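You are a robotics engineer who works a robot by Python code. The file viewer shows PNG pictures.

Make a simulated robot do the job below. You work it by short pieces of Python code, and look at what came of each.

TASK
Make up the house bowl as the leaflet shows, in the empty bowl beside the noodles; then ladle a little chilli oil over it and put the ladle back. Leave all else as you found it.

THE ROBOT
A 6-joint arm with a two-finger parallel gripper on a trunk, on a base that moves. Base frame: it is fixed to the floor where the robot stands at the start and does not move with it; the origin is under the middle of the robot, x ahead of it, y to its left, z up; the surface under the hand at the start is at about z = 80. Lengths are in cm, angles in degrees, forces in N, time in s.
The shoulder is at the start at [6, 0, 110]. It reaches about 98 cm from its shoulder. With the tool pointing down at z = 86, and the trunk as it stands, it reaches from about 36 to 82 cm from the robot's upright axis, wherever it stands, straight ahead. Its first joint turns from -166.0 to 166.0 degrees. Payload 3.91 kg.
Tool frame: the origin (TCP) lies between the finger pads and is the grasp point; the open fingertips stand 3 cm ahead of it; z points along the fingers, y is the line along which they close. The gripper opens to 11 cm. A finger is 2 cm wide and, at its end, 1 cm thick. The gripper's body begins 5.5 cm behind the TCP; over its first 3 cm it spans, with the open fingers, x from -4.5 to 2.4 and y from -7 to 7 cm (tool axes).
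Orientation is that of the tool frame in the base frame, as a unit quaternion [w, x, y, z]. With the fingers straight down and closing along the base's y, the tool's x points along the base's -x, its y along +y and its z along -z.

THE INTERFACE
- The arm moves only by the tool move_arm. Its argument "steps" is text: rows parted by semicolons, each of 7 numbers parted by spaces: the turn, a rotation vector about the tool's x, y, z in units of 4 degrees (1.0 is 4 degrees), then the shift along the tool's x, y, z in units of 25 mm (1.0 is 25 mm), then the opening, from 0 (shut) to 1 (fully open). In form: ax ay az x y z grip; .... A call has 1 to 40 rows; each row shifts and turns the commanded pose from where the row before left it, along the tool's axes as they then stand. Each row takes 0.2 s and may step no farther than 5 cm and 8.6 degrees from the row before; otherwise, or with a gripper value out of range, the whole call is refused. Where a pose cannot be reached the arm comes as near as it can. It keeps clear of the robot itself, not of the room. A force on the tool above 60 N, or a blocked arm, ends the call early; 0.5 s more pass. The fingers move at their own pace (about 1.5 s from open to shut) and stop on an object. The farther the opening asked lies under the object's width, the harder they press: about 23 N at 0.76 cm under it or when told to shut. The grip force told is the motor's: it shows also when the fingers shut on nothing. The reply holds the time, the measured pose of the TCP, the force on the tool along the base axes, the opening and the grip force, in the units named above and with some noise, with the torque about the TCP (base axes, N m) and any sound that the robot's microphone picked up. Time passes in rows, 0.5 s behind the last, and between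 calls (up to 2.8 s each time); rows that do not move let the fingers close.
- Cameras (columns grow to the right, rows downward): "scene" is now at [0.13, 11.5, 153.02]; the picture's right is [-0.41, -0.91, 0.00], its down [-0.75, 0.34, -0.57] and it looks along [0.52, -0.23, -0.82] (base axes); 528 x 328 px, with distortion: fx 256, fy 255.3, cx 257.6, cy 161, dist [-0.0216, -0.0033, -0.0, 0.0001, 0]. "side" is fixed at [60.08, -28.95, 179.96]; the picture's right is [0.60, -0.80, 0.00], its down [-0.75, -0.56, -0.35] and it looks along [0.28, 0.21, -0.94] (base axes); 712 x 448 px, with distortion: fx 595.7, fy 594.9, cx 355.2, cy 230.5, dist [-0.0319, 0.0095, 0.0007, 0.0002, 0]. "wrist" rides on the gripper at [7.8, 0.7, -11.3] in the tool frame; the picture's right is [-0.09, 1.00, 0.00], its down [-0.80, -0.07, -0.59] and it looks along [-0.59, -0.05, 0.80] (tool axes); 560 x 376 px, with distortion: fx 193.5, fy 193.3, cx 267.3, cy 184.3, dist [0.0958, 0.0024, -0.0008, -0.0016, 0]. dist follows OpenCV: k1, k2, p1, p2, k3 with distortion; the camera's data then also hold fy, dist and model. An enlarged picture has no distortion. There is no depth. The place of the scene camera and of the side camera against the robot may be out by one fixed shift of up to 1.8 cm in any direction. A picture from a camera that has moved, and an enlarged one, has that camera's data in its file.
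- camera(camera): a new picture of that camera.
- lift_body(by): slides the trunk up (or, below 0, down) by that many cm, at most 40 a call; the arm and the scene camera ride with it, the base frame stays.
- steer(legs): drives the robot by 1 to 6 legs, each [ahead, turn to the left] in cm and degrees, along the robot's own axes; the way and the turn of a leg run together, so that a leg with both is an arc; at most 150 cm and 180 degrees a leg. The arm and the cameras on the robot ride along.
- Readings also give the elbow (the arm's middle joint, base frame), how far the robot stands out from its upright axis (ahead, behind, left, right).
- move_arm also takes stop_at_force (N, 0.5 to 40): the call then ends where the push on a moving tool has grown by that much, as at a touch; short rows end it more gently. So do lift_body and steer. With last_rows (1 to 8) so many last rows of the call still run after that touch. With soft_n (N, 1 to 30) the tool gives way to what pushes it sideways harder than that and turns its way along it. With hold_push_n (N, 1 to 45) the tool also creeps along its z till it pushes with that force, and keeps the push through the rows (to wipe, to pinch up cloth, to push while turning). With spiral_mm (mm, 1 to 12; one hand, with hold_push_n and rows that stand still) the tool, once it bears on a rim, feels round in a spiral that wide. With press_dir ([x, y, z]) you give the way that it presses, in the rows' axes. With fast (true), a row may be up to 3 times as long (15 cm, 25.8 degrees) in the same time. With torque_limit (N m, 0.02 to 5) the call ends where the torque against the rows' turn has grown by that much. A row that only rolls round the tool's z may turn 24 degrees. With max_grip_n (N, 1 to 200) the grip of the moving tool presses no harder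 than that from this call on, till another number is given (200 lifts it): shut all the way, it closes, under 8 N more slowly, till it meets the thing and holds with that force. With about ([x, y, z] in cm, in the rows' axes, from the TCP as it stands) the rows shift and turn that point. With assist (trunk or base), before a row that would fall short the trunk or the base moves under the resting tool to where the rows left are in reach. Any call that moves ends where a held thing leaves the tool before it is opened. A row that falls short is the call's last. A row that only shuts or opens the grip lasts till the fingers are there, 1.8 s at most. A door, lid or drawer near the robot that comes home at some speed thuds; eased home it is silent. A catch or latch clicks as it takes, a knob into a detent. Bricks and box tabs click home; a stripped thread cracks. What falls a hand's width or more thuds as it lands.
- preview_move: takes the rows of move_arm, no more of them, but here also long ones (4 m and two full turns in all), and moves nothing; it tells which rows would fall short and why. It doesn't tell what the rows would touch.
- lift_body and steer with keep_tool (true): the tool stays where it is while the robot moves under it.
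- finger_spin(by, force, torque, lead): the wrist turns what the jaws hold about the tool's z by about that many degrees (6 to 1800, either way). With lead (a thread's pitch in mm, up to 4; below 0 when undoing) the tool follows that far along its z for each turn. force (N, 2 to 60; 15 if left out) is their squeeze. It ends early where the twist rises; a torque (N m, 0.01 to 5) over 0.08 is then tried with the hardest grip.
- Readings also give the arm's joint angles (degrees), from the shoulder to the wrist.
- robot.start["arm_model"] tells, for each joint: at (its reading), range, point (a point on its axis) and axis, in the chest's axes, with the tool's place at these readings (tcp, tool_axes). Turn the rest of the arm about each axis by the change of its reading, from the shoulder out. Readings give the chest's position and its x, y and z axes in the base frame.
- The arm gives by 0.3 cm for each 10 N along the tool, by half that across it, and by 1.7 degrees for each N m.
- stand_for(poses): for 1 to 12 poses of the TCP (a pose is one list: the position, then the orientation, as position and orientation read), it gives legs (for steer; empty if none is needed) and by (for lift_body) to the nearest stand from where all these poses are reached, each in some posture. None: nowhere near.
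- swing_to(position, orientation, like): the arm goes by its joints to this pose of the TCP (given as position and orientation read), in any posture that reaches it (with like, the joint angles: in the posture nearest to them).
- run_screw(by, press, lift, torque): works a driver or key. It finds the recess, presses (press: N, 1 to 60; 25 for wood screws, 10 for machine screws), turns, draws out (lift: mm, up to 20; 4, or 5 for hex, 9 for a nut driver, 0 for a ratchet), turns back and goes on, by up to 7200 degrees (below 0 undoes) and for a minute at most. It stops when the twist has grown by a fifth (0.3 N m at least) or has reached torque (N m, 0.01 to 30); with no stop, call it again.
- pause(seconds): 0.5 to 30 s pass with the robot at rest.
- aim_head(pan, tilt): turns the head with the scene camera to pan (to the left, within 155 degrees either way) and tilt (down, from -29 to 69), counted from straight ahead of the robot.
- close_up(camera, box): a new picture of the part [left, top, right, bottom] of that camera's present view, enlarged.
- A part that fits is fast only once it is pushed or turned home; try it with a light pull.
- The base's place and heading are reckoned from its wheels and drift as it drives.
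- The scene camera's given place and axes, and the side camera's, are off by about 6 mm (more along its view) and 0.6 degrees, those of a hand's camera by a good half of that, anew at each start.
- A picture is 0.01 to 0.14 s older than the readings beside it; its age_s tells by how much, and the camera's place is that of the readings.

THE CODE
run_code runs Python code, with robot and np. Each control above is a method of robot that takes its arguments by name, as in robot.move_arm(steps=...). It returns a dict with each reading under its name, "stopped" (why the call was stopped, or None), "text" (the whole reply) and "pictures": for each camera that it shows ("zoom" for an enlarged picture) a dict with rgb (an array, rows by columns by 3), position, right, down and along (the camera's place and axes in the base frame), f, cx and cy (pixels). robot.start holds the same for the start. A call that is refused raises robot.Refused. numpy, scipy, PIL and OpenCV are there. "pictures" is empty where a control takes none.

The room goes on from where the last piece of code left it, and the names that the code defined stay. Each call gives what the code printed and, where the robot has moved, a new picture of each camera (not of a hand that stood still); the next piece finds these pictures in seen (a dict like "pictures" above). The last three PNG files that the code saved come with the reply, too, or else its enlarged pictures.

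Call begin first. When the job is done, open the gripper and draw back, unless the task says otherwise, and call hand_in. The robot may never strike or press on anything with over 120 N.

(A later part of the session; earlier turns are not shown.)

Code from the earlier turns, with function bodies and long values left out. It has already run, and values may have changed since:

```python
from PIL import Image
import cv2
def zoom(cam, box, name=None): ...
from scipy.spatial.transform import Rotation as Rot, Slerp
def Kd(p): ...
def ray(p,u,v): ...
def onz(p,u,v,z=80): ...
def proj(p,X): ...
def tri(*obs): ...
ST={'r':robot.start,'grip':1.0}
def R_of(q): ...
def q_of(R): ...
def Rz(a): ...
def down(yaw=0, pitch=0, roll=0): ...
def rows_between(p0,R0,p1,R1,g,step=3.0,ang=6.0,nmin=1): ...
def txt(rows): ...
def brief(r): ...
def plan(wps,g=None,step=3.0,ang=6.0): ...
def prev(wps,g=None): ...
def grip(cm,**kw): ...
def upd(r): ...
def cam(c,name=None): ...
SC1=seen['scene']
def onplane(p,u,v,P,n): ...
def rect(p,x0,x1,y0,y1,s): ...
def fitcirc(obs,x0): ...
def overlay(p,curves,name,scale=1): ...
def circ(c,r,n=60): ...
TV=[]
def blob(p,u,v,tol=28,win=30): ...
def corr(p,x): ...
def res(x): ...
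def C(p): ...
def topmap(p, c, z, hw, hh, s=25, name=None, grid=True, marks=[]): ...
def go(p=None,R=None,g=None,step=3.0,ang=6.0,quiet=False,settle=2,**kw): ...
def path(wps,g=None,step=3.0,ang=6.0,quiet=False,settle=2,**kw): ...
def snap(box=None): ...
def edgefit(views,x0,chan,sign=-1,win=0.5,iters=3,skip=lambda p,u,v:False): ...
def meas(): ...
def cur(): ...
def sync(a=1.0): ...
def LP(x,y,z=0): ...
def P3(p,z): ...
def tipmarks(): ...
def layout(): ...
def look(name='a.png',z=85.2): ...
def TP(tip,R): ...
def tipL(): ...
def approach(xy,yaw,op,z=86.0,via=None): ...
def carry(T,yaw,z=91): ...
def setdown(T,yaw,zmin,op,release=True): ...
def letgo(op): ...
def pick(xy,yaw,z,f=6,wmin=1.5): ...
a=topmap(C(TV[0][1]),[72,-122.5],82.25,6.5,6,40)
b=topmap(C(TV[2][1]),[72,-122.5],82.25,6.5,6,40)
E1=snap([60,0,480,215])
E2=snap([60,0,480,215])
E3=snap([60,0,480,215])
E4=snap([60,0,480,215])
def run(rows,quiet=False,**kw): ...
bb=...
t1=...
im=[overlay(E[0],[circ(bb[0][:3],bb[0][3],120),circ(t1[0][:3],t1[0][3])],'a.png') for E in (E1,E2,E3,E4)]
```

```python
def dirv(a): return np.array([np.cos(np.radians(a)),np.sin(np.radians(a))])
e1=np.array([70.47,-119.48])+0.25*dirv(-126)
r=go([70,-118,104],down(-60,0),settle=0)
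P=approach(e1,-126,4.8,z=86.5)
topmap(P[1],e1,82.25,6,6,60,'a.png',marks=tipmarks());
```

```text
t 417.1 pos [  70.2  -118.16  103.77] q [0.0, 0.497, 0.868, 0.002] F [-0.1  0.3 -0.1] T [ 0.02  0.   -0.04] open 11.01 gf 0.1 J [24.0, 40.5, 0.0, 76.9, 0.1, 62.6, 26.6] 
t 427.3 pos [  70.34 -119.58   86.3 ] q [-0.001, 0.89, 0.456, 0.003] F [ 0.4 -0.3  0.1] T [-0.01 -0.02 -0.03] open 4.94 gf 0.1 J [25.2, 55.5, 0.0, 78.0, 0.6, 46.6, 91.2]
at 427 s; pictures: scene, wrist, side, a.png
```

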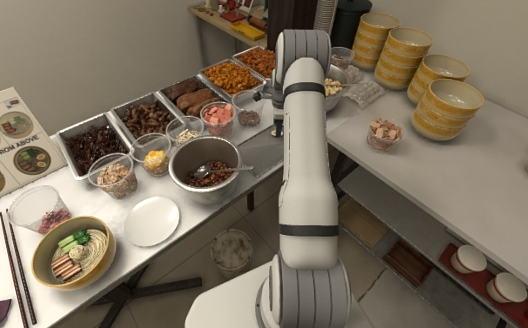

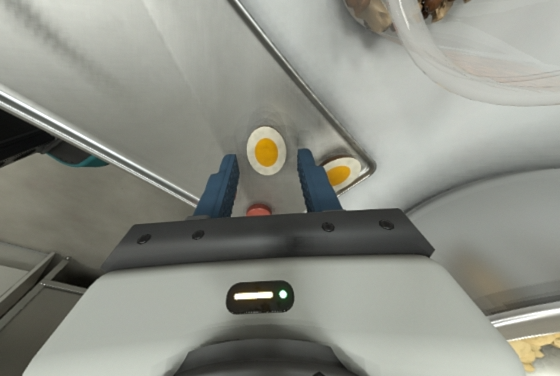

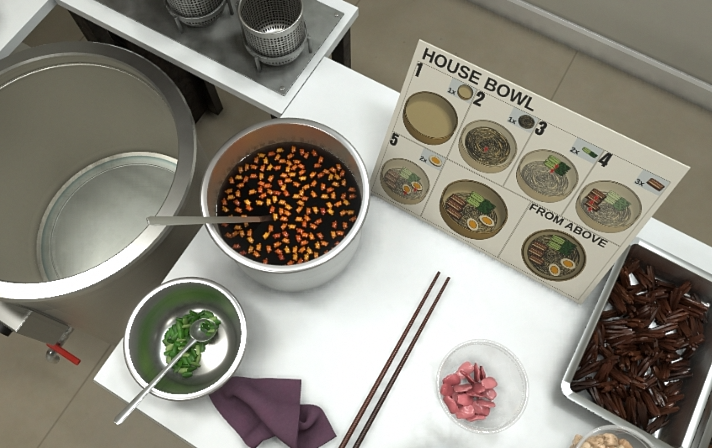

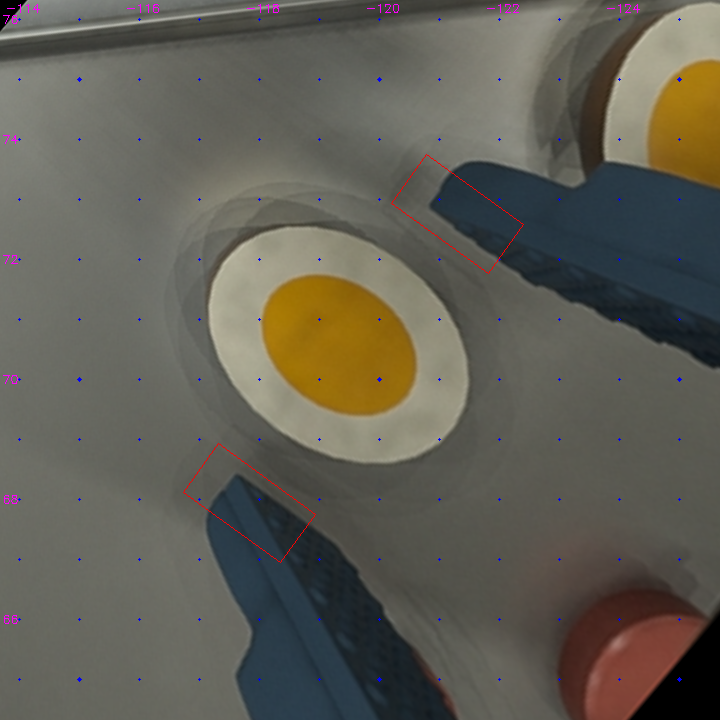

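```python
e1=np.array([70.38,-119.55])
ok=pick(e1,-126,84.3,f=5,wmin=2.5)
if ok:
    P=snap([150,40,390,215]);p,R=meas()
    topmap(P[1],p,82.25+p[2]-ST['gz'],5,5,50,'b.png',marks=tipmarks())
    Image.fromarray(P[1]['rgb']).save('a.png')
```

```text
t 431.4 pos [  70.57 -119.62   84.31] q [0.004, 0.89, 0.456, 0.0] F [ 0.  -0.3 -0.1] T [ 0.01  0.   -0.03] open 5.22 gf 0.0 J [24.9, 57.3, 0.0, 77.9, -0.2, 44.6, 92.1] 
t 432.9 pos [  70.62 -119.62   84.3 ] q [0.003, 0.89, 0.456, 0.0] F [ 0.  -0.2 -0.3] T [ 0.02 -0.03 -0.02] open 3.36 gf 5.2 J [24.8, 57.4, 0.0, 77.8, -0.2, 44.6, 92.1] 
t 433.6 pos [  70.62 -119.62   84.3 ] q [0.003, 0.89, 0.456, 0.0] F [-0.1 -0.5  0.2] T [ 0.03 -0.06  0.03] open 3.36 gf 5.0 J [24.8, 57.4, 0.0, 77.8, -0.2, 44.6, 92.1] 
t 435.3 pos [  70.64 -119.73   88.27] q [0.003, 0.89, 0.456, 0.0] F [-0.1 -0.1 -0.5] T [0.   0.02 0.  ] open 3.36 gf 5.2 J [24.8, 53.5, 0.0, 78.4, -0.2, 47.8, 92.1]
at 435 s; pictures: scene, wrist, side, b.png, a.png
```

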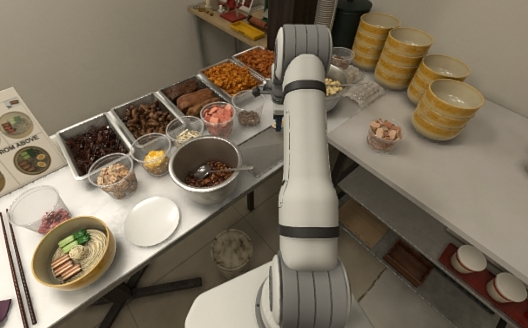

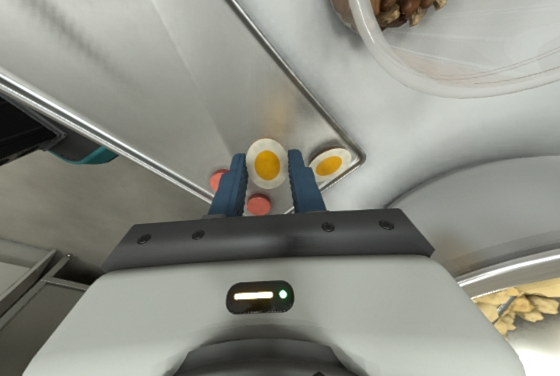

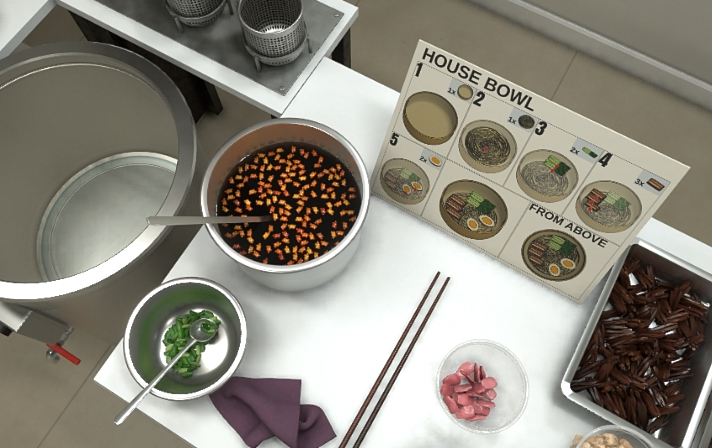

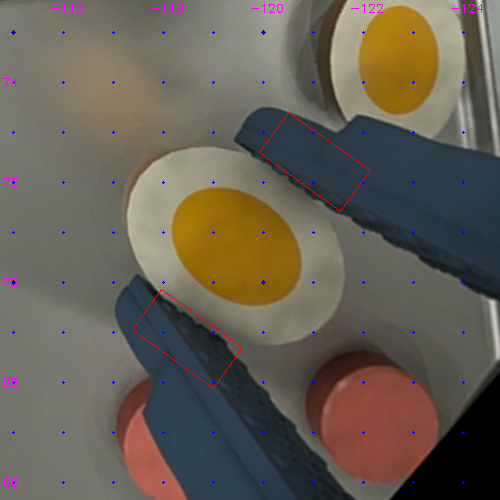

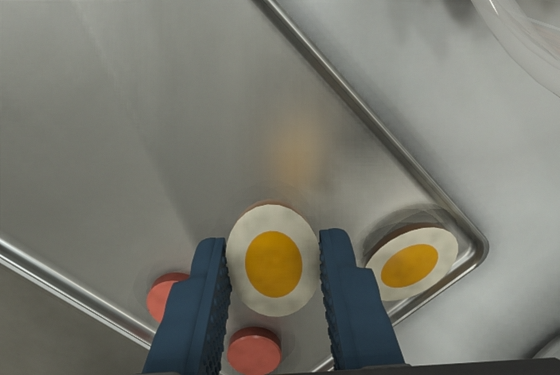

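```python
T=LP(5.05,-0.12)
P=carry(T,-83.3,90.0)
topmap(P[1],T,86.3,6,6,50,'c.png',marks=tipmarks()+layout());
if ST['r']['opening']>3 and not ST['r']['stopped']:
    setdown(T,-83.3,88.0,4.0,release=False)
    P=snap([150,40,390,215]);Image.fromarray(P[1]['rgb']).save('b.png')
```

```text
t 448.7 pos [ 60.55 -49.66  90.08] q [-0.001, 0.664, 0.747, 0.0] F [ 1.   0.3 -0.5] T [-0.01  0.    0.  ] open 3.36 gf 5.2 J [-46.8, 41.7, 0.0, 100.1, 0.1, 38.3, 121.0] 
tip [ 4.91 -0.03 87.08]
t 452.6 pos [ 60.59 -49.8   88.23] q [-0.001, 0.664, 0.747, 0.0] F [ 0.2 -0.5  0.4] T [-0.02  0.03  0.  ] open 3.36 gf 5.5 J [-46.8, 43.6, 0.0, 100.1, 0.1, 36.4, 121.0] STOP:stopped in row 17: the force on the tool changed by as much as was asked; the commanded pose now lies on the row's line, as far along as the tool got
tip [ 5.05 -0.   85.23]
t 453.1 pos [ 60.59 -49.8   88.23] q [-0.001, 0.664, 0.747, 0.0] F [-0.9 -0.5  1. ] T [-0.02 -0.01  0.02] open 3.36 gf 5.0 J [-46.8, 43.6, 0.0, 100.1, 0.1, 36.4, 121.0]
at 453 s; pictures: scene, wrist, side, a.png, c.png, b.png
```

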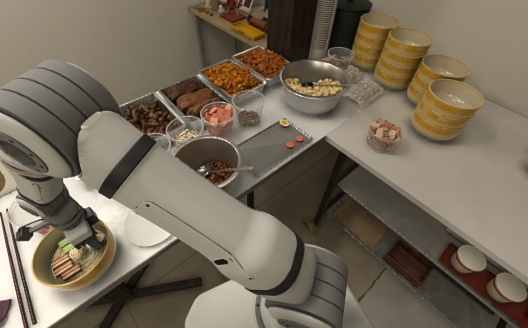

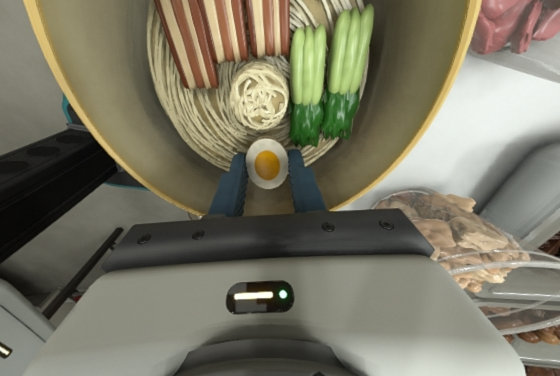

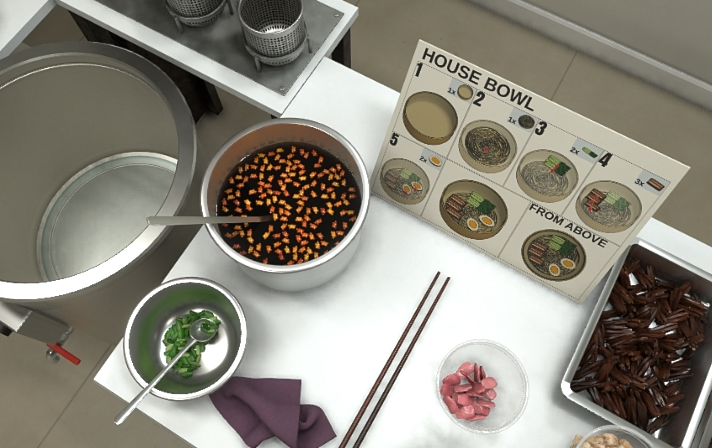

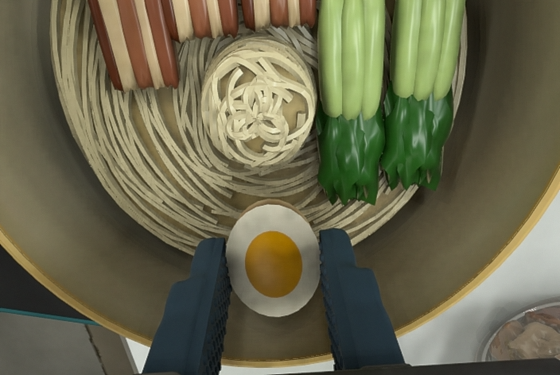

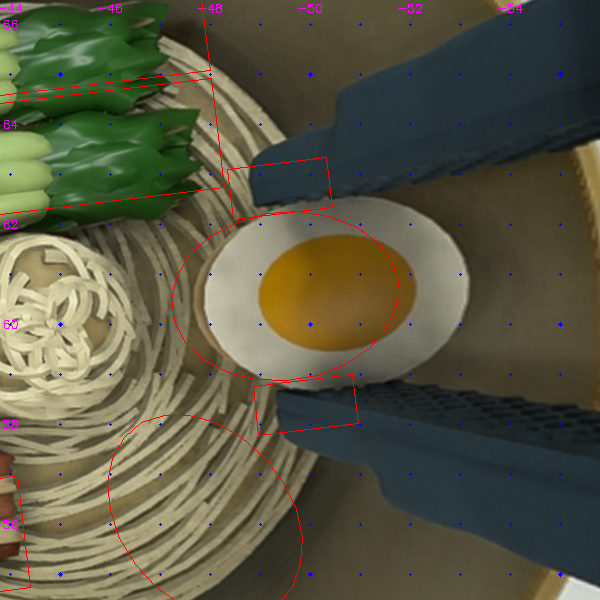

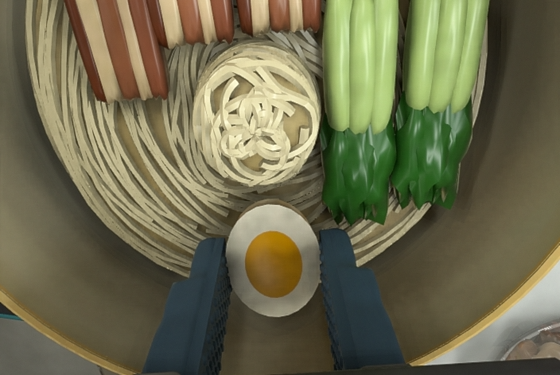

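```python
letgo(4.2)
r=go(LP(0,2,99),down(-30,0),step=2,settle=0,quiet=True)
r=go(LP(0,1,99),down(6.7,0),step=2,g=1.0,settle=4)
P=look()
RE=down(-6,35); e2=np.array([73.8,-125.68])
prev([(LP(0,1,107),down(6.7,0)),([64,-112,107],down(-6,10)),(TP(P3(e2+[-7,1],95),RE),RE),(TP(P3(e2,81.7),RE),RE)])
```

```text
t 453.9 pos [ 60.6 -49.8  88.2] q [-0.001, 0.664, 0.747, 0.0] F [ 0.6 -0.3 -0.4] T [-0.01 -0.02 -0.03] open 4.26 gf 0.0 J [-46.8, 43.6, 0.0, 100.1, 0.1, 36.4, 121.0] 
t 456.4 pos [ 60.47 -49.74  92.44] q [-0.001, 0.664, 0.747, 0.0] F [-0.4 -0.1 -0.9] T [ 0.01 -0.01 -0.01] open 4.26 gf 0.1 J [-46.8, 39.4, 0.0, 100.0, 0.1, 40.6, 121.0] 
t 460.9 pos [ 61.04 -44.6   99.04] q [0.001, -0.056, 0.998, 0.0] F [-0.5 -0.5  0.4] T [0.01 0.   0.04] open 10.96 gf 0.1 J [-50.5, 37.5, 0.0, 90.6, -0.1, 51.8, 35.1] 
every row is in reach
at 461 s; pictures: scene, wrist, side, a.png
```

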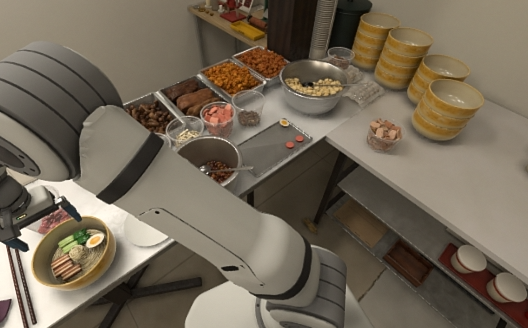

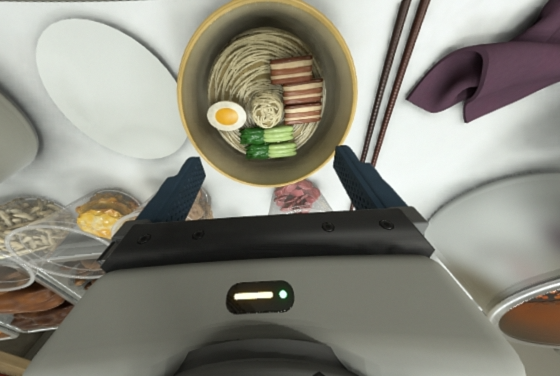

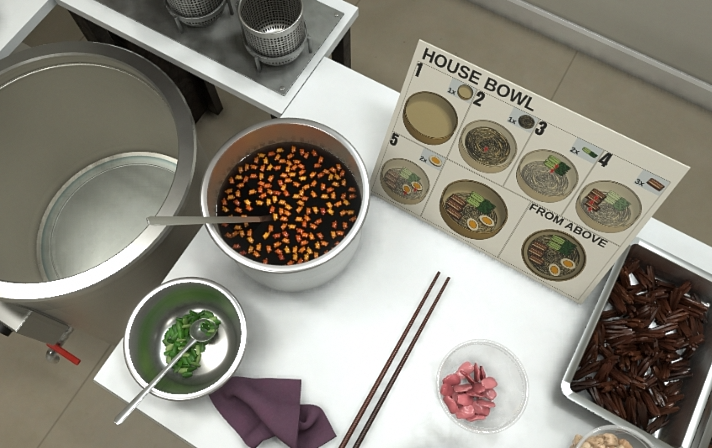

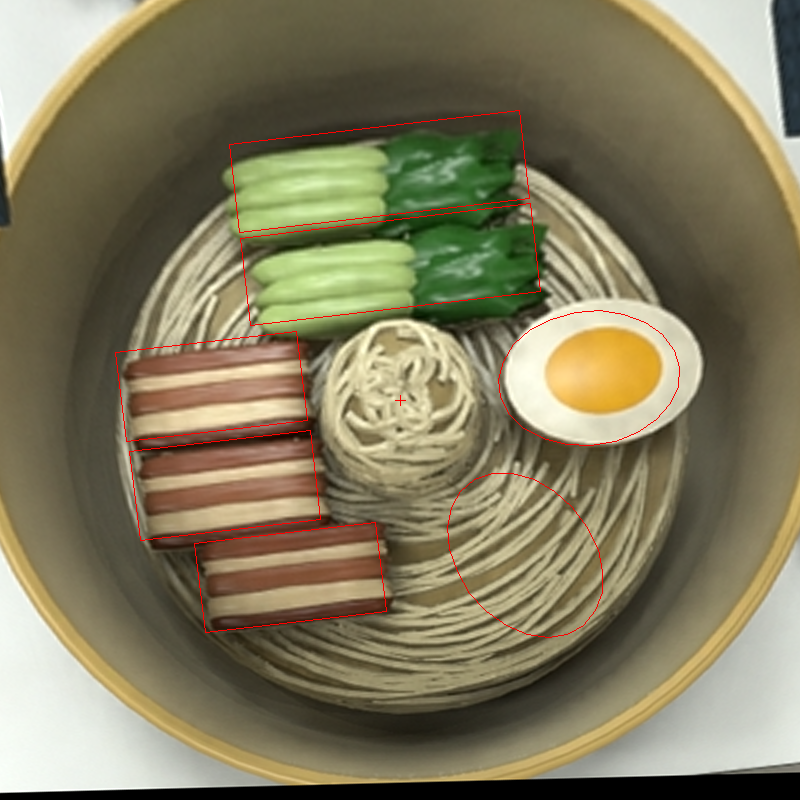

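```python
RE=down(-6,35); e2=np.array([74.05,-125.7]); zt=RE.apply([0,0,1])
tip=P3(e2,81.95)
r=path([(LP(0,1,107),down(6.7,0)),([64,-112,107],down(-6,10)),(TP(tip-16*zt+[0,1,0],RE),RE)],g=4.6/11)
r=go(TP(tip-3*zt,RE),RE,step=0.8,stop_at_force=3)
if not r['stopped']: r=go(TP(tip-3*zt,RE),RE)
P=snap([150,40,390,215])
topmap(P[1],e2,82.25,6,6,60,'a.png',marks=tipmarks());
zoom('scene',[240,50,360,160],'b.png');
```

```text
t 467.8 pos [  63.24 -123.69   97.69] q [0.3, 0.05, 0.952, -0.015] F [-1.1  0.1  0.6] T [0.02 0.03 0.  ] open 4.84 gf 0.0 J [39.3, 34.5, 0.0, 106.5, 64.4, 25.3, -98.6] 
t 473.5 pos [  70.62 -125.43   86.71] q [0.298, 0.05, 0.953, -0.016] F [ 0.  -0.3  0. ] T [ 0.04  0.03 -0.01] open 4.57 gf 0.1 J [35.0, 52.1, 0.0, 92.5, 73.1, 21.6, -104.5] 
t 474.2 pos [  70.58 -125.44   86.74] q [0.298, 0.05, 0.953, -0.016] F [-0.1 -0.1  1. ] T [ 0.01 -0.02 -0.05] open 4.57 gf 0.0 J [35.1, 52.1, 0.0, 92.6, 73.1, 21.6, -104.6]
at 474 s; pictures: scene, wrist, side, a.png, b.png
```

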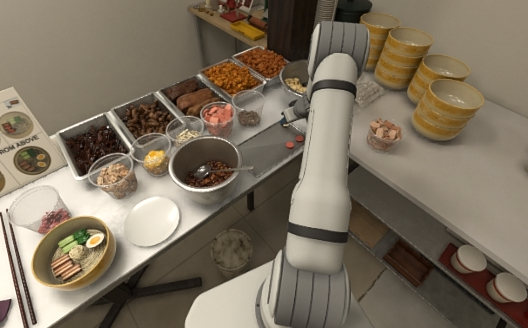

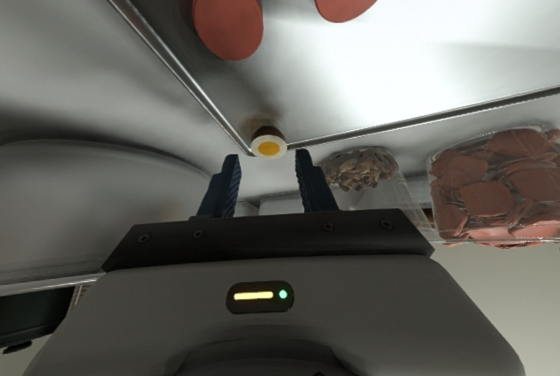

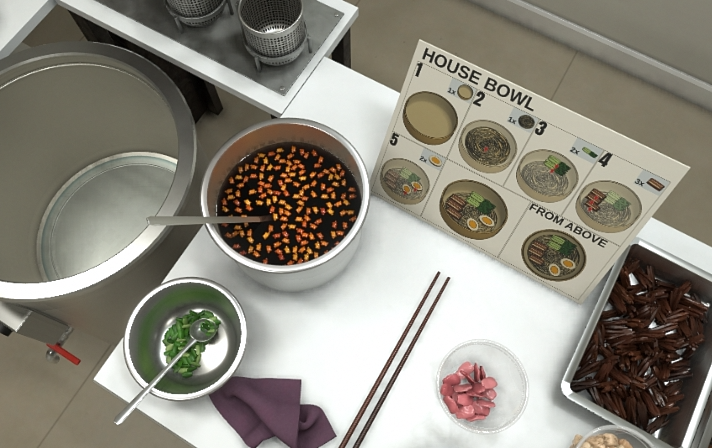

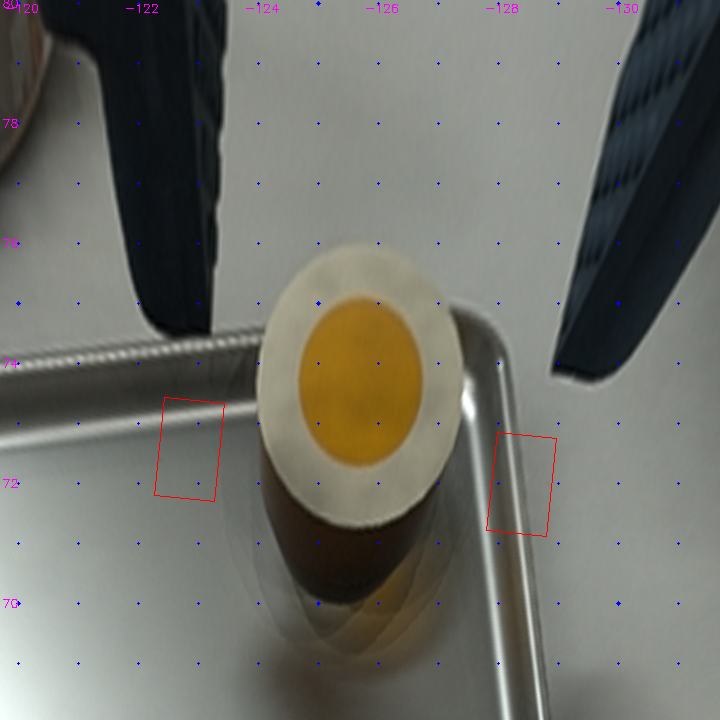

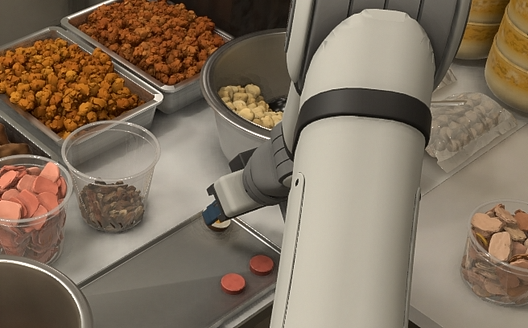

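```python
r=go(TP(tip,RE),RE,step=0.15,stop_at_force=2.5)
p,R=meas();print('tip',p+R.apply([0,0,3]))
if (p+R.apply([0,0,3]))[2]<82.15:
    r=grip(0,max_grip_n=5)
    r=upd(robot.pause(seconds=0.7)); gz=r['position'][2]
    if r['opening']>2.8:
        r=go(cur()[0]+[-1,0.3,2],RE,step=0.5)
        P=snap([150,40,390,215]);Image.fromarray(P[1]['rgb']).save('a.png')
```

```text
t 478.7 pos [  72.21 -125.65   84.39] q [0.298, 0.05, 0.953, -0.016] F [-1.  -1.2  0.6] T [-0.01 -0.01  0.  ] open 4.57 gf 0.0 J [34.1, 56.1, 0.0, 88.6, 73.6, 21.1, -104.2] 
tip [  73.91 -125.83   81.92]
t 480.0 pos [  72.2  -125.61   84.43] q [0.299, 0.05, 0.953, -0.015] F [0.6 0.5 0.3] T [ 0.02 -0.01  0.01] open 3.37 gf 3.9 J [34.1, 56.0, 0.0, 88.7, 73.5, 21.1, -104.1] 
t 480.7 pos [  72.21 -125.61   84.44] q [0.298, 0.05, 0.953, -0.016] F [-0.1  0.4 -1.1] T [-0.01 -0.01  0.  ] open 3.36 gf 3.8 J [34.1, 56.0, 0.0, 88.7, 73.5, 21.1, -104.1] 
t 482.2 pos [  71.33 -125.43   86.36] q [0.298, 0.05, 0.953, -0.016] F [ 0.7 -0.1  0.1] T [-0.02 -0.01  0.  ] open 3.36 gf 3.8 J [34.6, 53.0, 0.0, 91.4, 72.6, 21.4, -103.6]
at 482 s; pictures: scene, wrist, side, a.png
```

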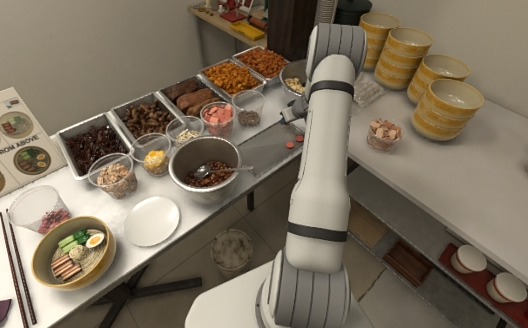

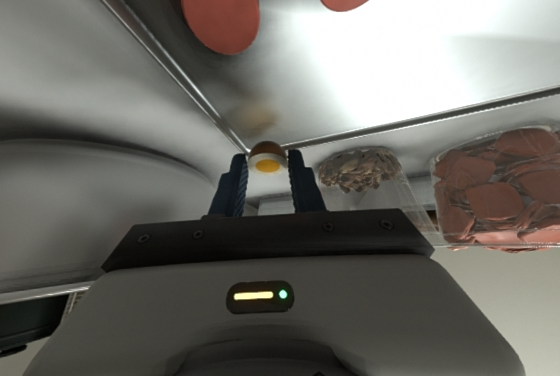

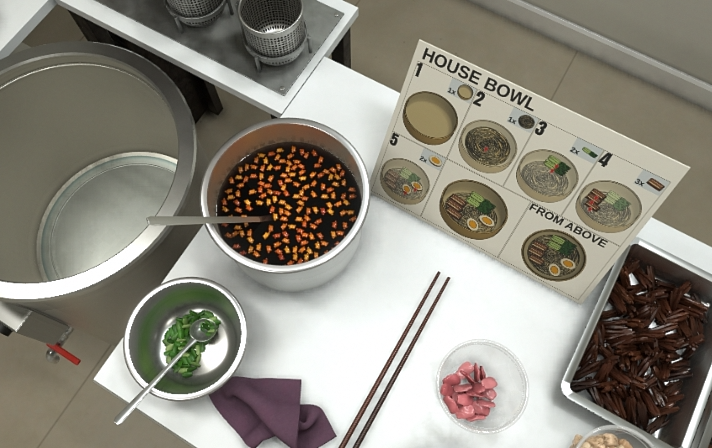

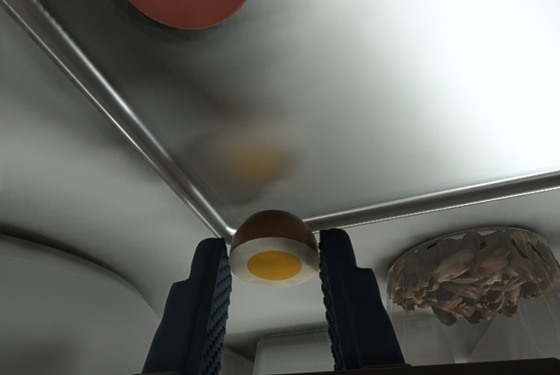

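```python
r=go(TP([68,-116,83.9],RE),RE,step=1.2)
r=go(TP([68,-116,81.6],RE),RE,step=0.12,stop_at_force=2.2)
r=grip(4.8); r=robot.pause(seconds=0.6);ST['r']=r
r=go(cur()[0]-3*zt+[0,0,3],RE,step=0.8)
e2=np.array([67.9,-116])+0.35*dirv(-6)
r=go(P3(e2,90),down(-6,0),step=1.5)
r=go(P3(e2,86.5),down(-6,0),step=1.0)
P=snap([150,40,390,215]);topmap(P[1],e2,82.25,6,6,60,'a.png',marks=tipmarks());
```

```text
t 484.6 pos [  66.11 -115.91   86.36] q [0.298, 0.05, 0.953, -0.016] F [ 0.   0.2 -0.7] T [0. 0. 0.] open 3.36 gf 3.9 J [30.6, 44.7, 0.0, 112.5, 111.0, 19.8, -140.7] 
t 488.9 pos [  66.39 -115.76   84.36] q [0.298, 0.05, 0.953, -0.016] F [0.1 0.8 0.3] T [0.02 0.02 0.  ] open 3.36 gf 4.1 J [30.3, 47.4, 0.0, 111.6, 115.8, 20.4, -145.6] STOP:stopped in row 19: the force on the tool changed by as much as was asked; the commanded pose now lies on the row's line, as far along as the tool got
t 489.6 pos [  66.4  -115.76   84.34] q [0.298, 0.05, 0.953, -0.016] F [-0.4  0.3  0.3] T [-0.03  0.01  0.03] open 4.79 gf 0.1 J [30.3, 47.4, 0.0, 111.5, 115.8, 20.4, -145.6] 
t 492.2 pos [  64.48 -115.49   89.6 ] q [0.303, 0.05, 0.952, -0.018] F [0.3 0.6 0.5] T [-0.03 -0.02 -0.02] open 4.79 gf 0.1 J [31.5, 39.4, 0.0, 116.0, 106.4, 19.7, -136.7] 
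t 494.1 pos [  68.3  -116.1    89.99] q [0.0, 0.051, 0.999, 0.0] F [ 0.1 -0.3  0.1] T [ 0.04  0.05 -0.02] open 4.79 gf 0.1 J [23.4, 47.5, 0.0, 87.9, 0.0, 44.5, -26.6] 
t 495.4 pos [  68.28 -116.1    86.46] q [0.001, 0.05, 0.999, 0.0] F [ 1.2 -0.2  0.4] T [-0.03 -0.02 -0.01] open 4.79 gf 0.0 J [23.4, 51.0, 0.0, 87.7, 0.1, 41.3, -26.7]
at 495 s; pictures: scene, wrist, side, a.png
```

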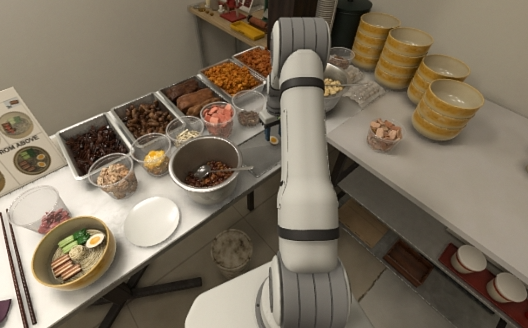

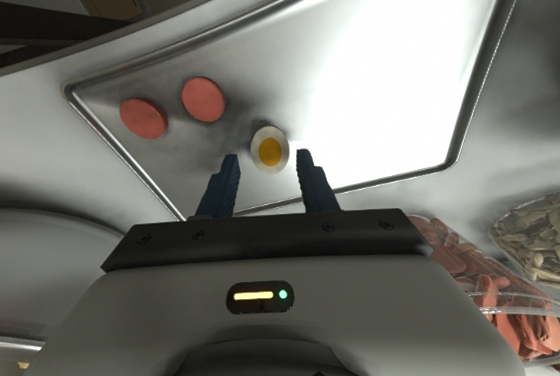

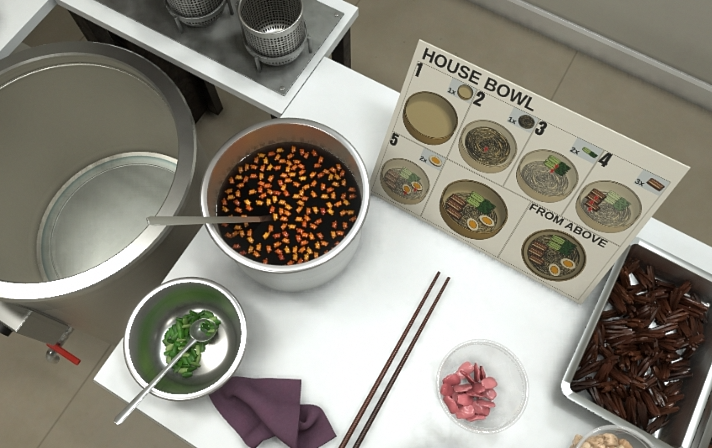

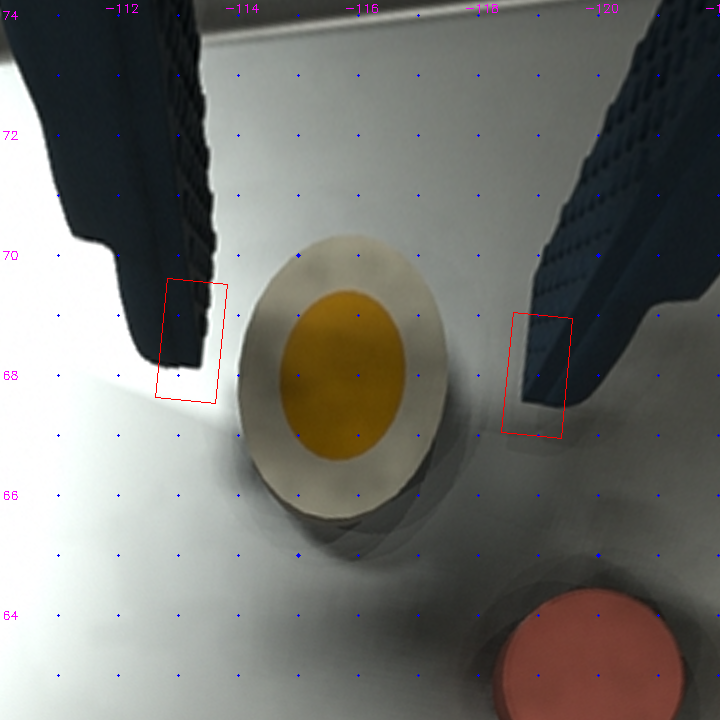

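```python
e2=np.array([67.65,-115.72])
r=go(P3(e2,86.3),down(-8,0))
ok=pick(e2,-8,84.3,f=5,wmin=2.8)
if ok:
    P=snap([150,40,390,215]);p,R=meas()
    topmap(P[1],p,82.25+p[2]-ST['gz'],5,5,50,'b.png',marks=tipmarks())
    T=LP(*(np.array([2.62,-4.2])+0.3*dirv(-57)))
    P=carry(T,39.7,90.2)
    topmap(P[1],T,86.3,6,6,50,'c.png',marks=tipmarks()+layout());
```

```text
t 496.1 pos [  67.58 -115.81   86.23] q [0.0, 0.068, 0.998, 0.0] F [-0.7  1.   0. ] T [-0.02 -0.01  0.01] open 4.79 gf 0.1 J [23.5, 50.4, 0.0, 89.4, 0.1, 40.2, -24.7] 
t 499.3 pos [  67.55 -115.74   84.37] q [0.0, 0.068, 0.998, 0.0] F [0.3 0.2 1.1] T [ 0.01  0.02 -0.02] open 4.79 gf 0.1 J [23.4, 52.3, 0.0, 89.2, 0.1, 38.5, -24.7] 
t 500.7 pos [  67.54 -115.75   84.32] q [0.001, 0.071, 0.997, 0.0] F [-0.4  0.4  0. ] T [0.   0.01 0.03] open 3.36 gf 5.1 J [23.4, 52.3, 0.0, 89.2, 0.0, 38.5, -24.2] 
t 501.4 pos [  67.57 -115.76   84.28] q [0.001, 0.071, 0.997, 0.0] F [-0.4  0.4  0.6] T [ 0.01  0.04 -0.01] open 3.36 gf 4.3 J [23.4, 52.3, 0.0, 89.2, 0.0, 38.5, -24.2] 
t 502.9 pos [  67.63 -115.86   88.46] q [0.001, 0.071, 0.997, 0.0] F [-0.1  0.1  0.1] T [0.04 0.   0.01] open 3.36 gf 4.4 J [23.4, 48.3, 0.0, 89.5, 0.0, 42.3, -24.2] 
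t 515.9 pos [ 55.79 -48.15  90.39] q [0.003, -0.341, 0.94, -0.001] F [-0.5  0.5 -0.4] T [ 0.05  0.   -0.06] open 3.36 gf 4.4 J [-51.4, 38.8, 0.0, 105.7, -0.3, 35.2, 3.0] 
tip [ 2.86 -4.56 87.39]
at 516 s; pictures: scene, wrist, side, b.png, a.png, c.png
```

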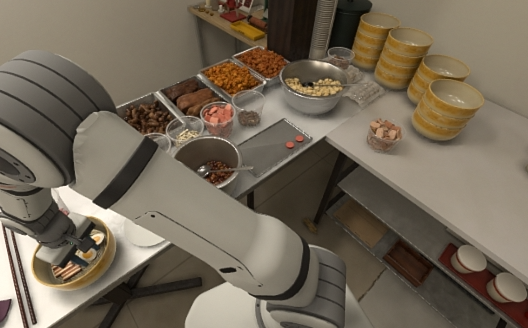

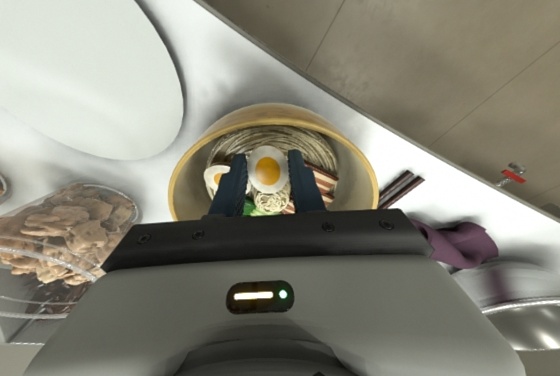

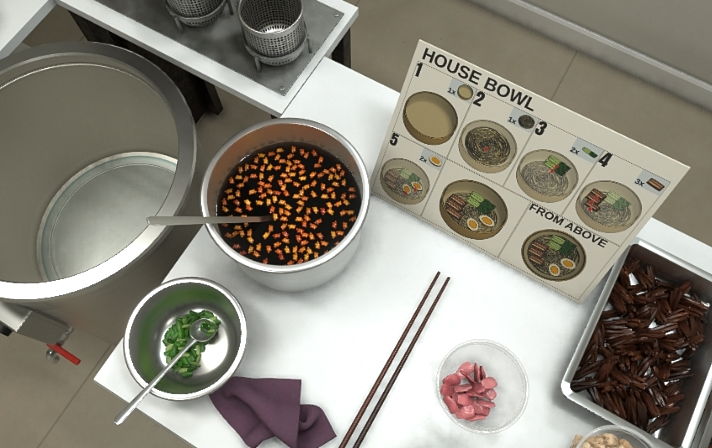

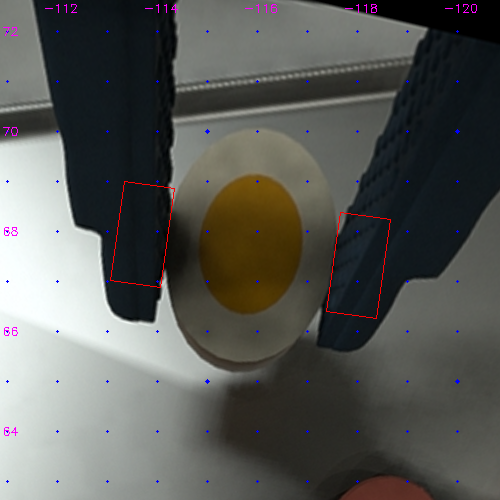

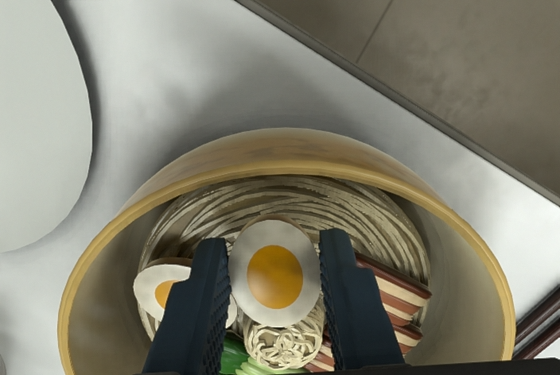

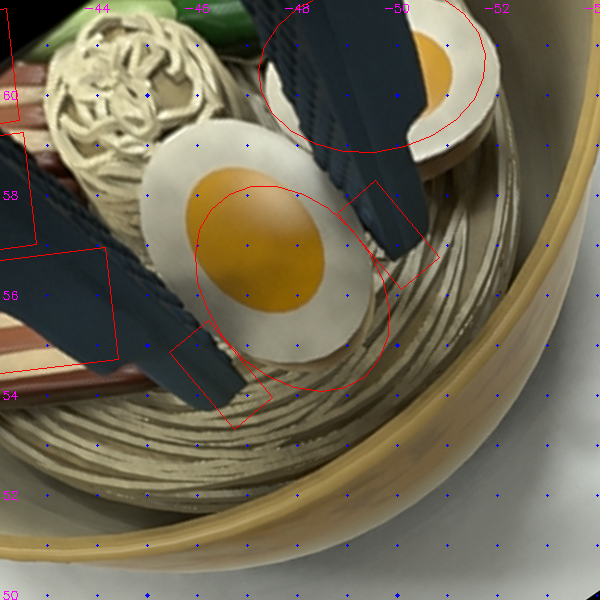

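```python
T=LP(2.72,-4.4)
setdown(T,39.7,88.0,4.0)
r=go(LP(0,2,100),down(6.7,0),step=2,g=1.0,settle=4)
P=look('a.png',85.6)
Image.fromarray(P[1]['rgb'][::-1,::-1]).save('b.png')
zoom('scene',[20,205,130,300],'c.png');
```

```text
t 520.0 pos [ 56.07 -47.99  88.22] q [0.003, -0.341, 0.94, -0.001] F [-0.3  1.2  1.4] T [ 0.02 -0.01  0.02] open 3.36 gf 4.4 J [-51.3, 41.2, 0.0, 105.3, -0.3, 33.2, 2.8] STOP:stopped in row 18: the force on the tool changed by as much as was asked; the commanded pose now lies on the row's line, as far along as the tool got
tip [ 2.73 -4.26 85.22]
t 520.5 pos [ 56.07 -48.    88.22] q [0.003, -0.341, 0.94, -0.001] F [ 0.5 -0.4  1.6] T [-0.01  0.01 -0.04] open 3.36 gf 4.8 J [-51.3, 41.2, 0.0, 105.3, -0.3, 33.2, 2.9] 
t 521.1 pos [ 56.1 -48.   88.2] q [0.001, -0.339, 0.941, 0.003] F [0.2 0.2 0. ] T [ 0.02 -0.02  0.  ] open 3.95 gf 0.1 J [-51.1, 41.3, 0.0, 105.1, 0.6, 33.4, 1.9] 
t 523.6 pos [ 56.01 -47.92  92.25] q [0.001, -0.34, 0.94, 0.003] F [ 0.4 -0.3  0.2] T [ 0.    0.01 -0.03] open 3.95 gf 0.0 J [-51.2, 37.1, 0.0, 104.9, 0.5, 37.8, 2.1] 
t 525.7 pos [ 62.04 -44.73  99.97] q [-0.003, -0.059, 0.998, 0.001] F [0.4 1.1 0.1] T [-0.01 -0.02 -0.03] open 11.01 gf 0.1 J [-49.7, 37.8, 0.0, 88.2, 0.3, 54.2, 33.8]
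at 526 s; pictures: scene, wrist, side, a.png, b.png, c.png
```

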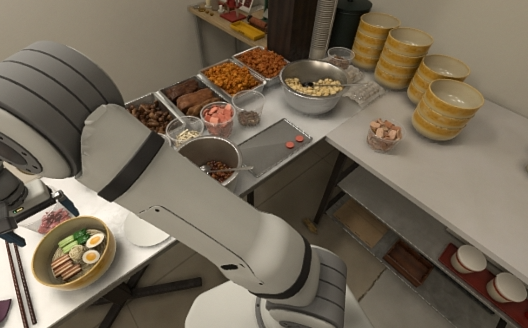

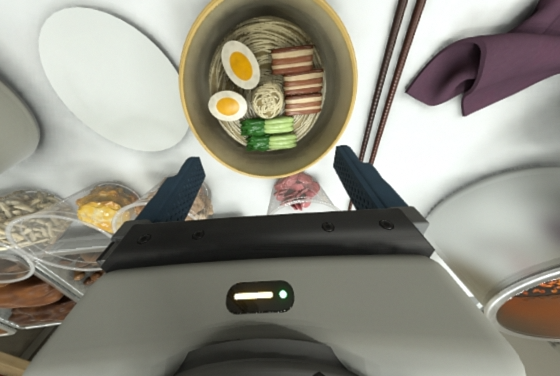

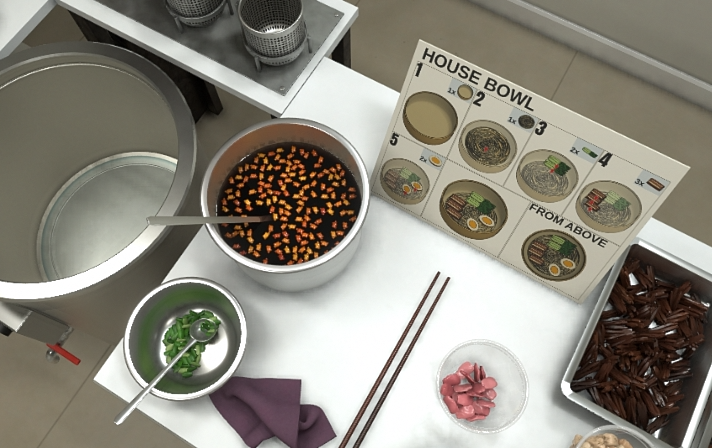

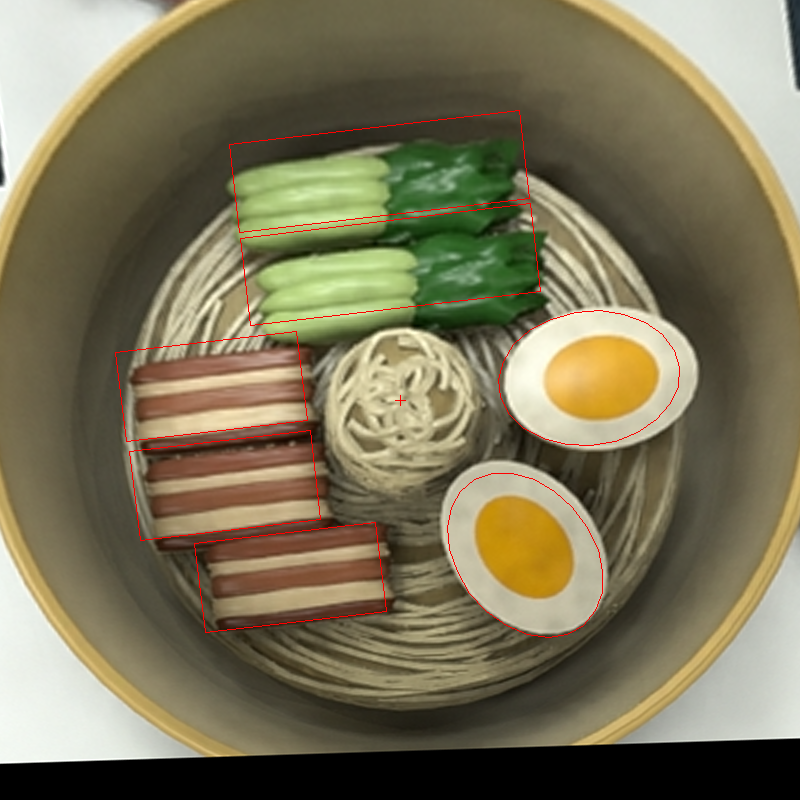

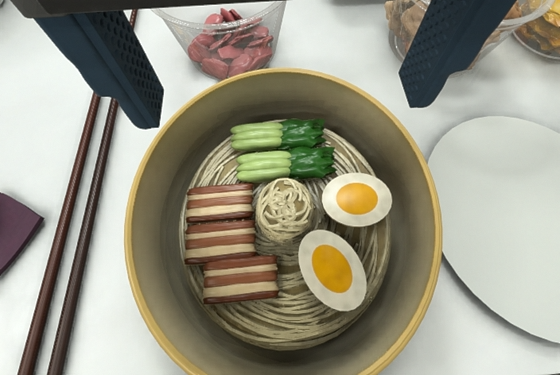

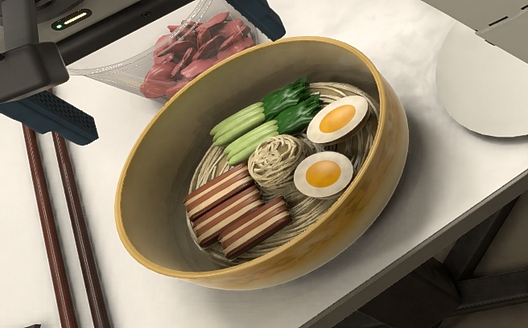

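```python
r=path([(LP(0,0,112),down(6.7,0)),([52,-90,124],down(-8,0))])
r=upd(robot.aim_head(pan=55,tilt=35))
SL=cam('scene')
A=zoom('side',[130,100,390,300],'a.png')
B=zoom('side',[135,185,295,255],'b.png')
print(proj(SL,[[83,2,95],[67,11,109]]))
u,v=proj(SL,[77,6,97]); Cz=zoom('scene',[int(u-65),int(v-50),int(u+65),int(v+50)],'c.png')
```

```text
t 530.4 pos [ 51.66 -89.93 124.05] q [0.001, 0.073, 0.997, 0.0] F [-0.3 -0.4  0.3] T [ 0.02 -0.02  0.  ] open 11.01 gf 0.0 J [1.3, -7.6, 0.0, 111.9, 0.0, 75.6, -1.9] 
t 532.3 pos [ 51.67 -89.92 124.02] q [0.001, 0.073, 0.997, -0.001] F [-0.1 -0.4 -0.3] T [ 0.03 -0.01  0.03] open 11.01 gf 0.1 J [1.1, -7.5, 0.0, 111.9, -0.1, 75.6, -1.7] 
[[275.84 154.87]
 [232.13 131.46]]
at 532 s; pictures: scene, wrist, side, a.png, b.png, c.png
```

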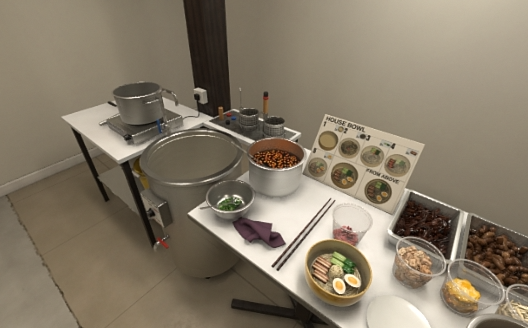

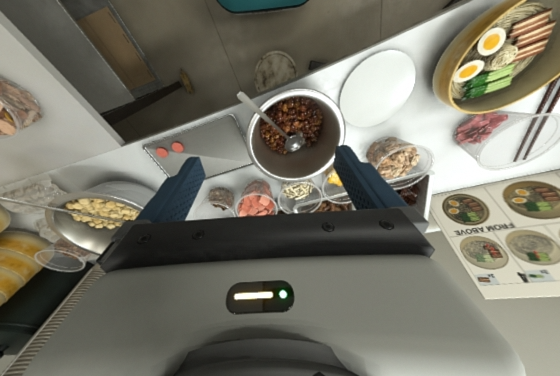

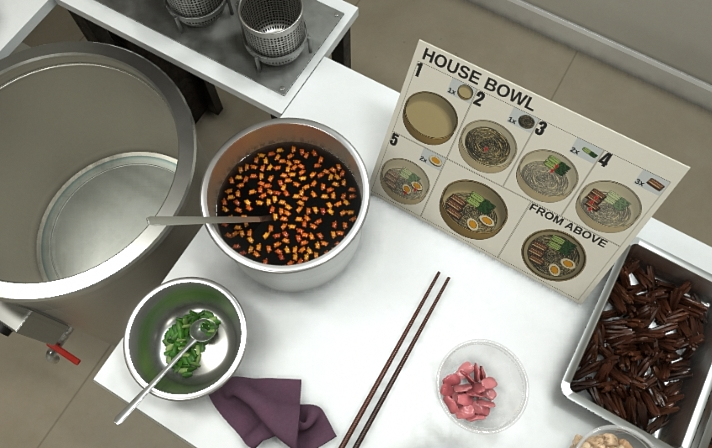

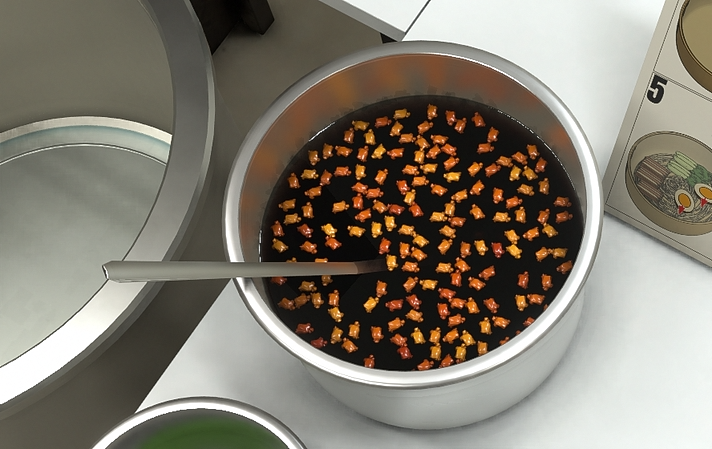

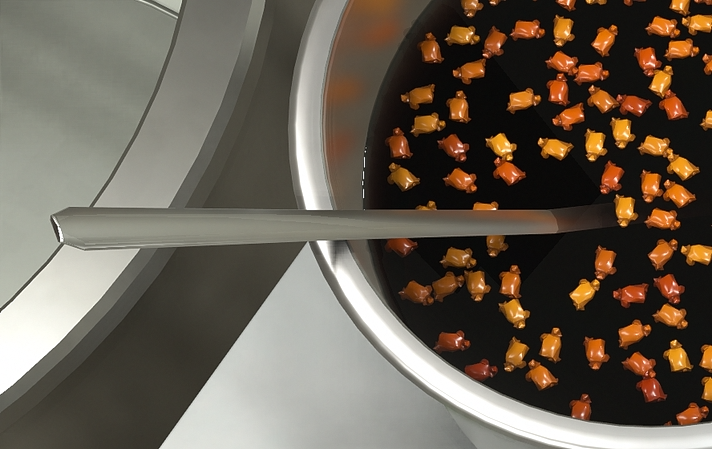

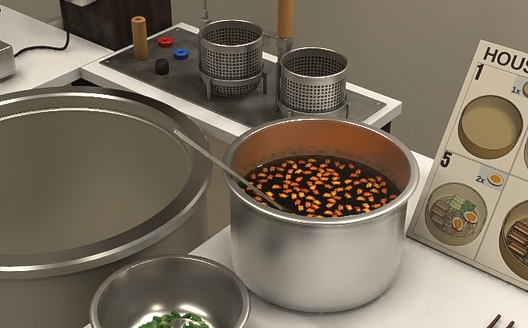

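```python
print('tip',tri((B,57,230),(Cz,174,130)))
op=fitcirc([(A,[(222,225),(603,210),(415,41),(420,390),(270,110),(560,110),(280,340),(560,325)]),(Cz,[(222,165),(419,178),(320,118),(330,226),(250,205),(395,140)])],[83,2,95,12]);print('rim',op)
def rayplane(p,a,b):
    o,w1=ray(p,*a);_,w2=ray(p,*b);n=np.cross(w1,w2);return o,n/np.linalg.norm(n)
o1,n1=rayplane(B,(57,230),(555,221));o2,n2=rayplane(Cz,(174,130),(280,207))
d=np.cross(n1,n2);d/=np.linalg.norm(d);print('dir',d)
print('oil entry',onplane(B,555,221,o2,n2),'rim cross',onplane(B,320,225,o2,n2))
print('bowl by side cam n/a; bowl by scene',onz(SL,338,268,88.9))
```

```text
tip (array([ 66.38,  11.09, 104.7 ]), array([0.05, 0.05]))
rim (array([83.33,  2.12, 95.9 , 12.97]), np.float64(0.19255116388085727))
dir [ 0.61 -0.32 -0.72]
oil entry [78.81  4.62 90.03] rim cross [72.38  7.98 97.64]
bowl by side cam n/a; bowl by scene [ 59.38 -44.58  88.9 ]
at 532 s; pictures: none, as the robot has not moved
```

```python
x,y,h=ST['r']['robot x, y, heading']
tx,ty=6,-24
a=np.degrees(np.arctan2(ty-y,tx-x));dd=np.hypot(tx-x,ty-y)
print(a-h,dd)
r=upd(robot.steer(legs=[[0,float(a-h)],[float(dd),0],[0,float(3-a)]]));sync(1.0)
print(r['robot x, y, heading'])
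r=upd(robot.aim_head(pan=10,tilt=42))
```

```text
104.0119789973973 59.11441279417398
t 545.5 pos [ 46.86 -21.35 124.11] q [0.001, -0.024, 1.0, -0.002] F [-0.5  0.2  0.2] T [0.   0.01 0.  ] open 11.01 gf 0.1 J [1.1, -7.5, 0.0, 111.9, -0.2, 75.5, -1.6] 
[5.55, -22.11, 2.1]
t 547.0 pos [ 46.83 -21.37 124.12] q [0.001, -0.024, 1.0, -0.002] F [ 0.2 -0.2 -0.5] T [0.   0.01 0.05] open 11.01 gf 0.0 J [1.1, -7.5, 0.0, 111.9, -0.2, 75.5, -1.6]
at 547 s; pictures: scene, wrist, side
```

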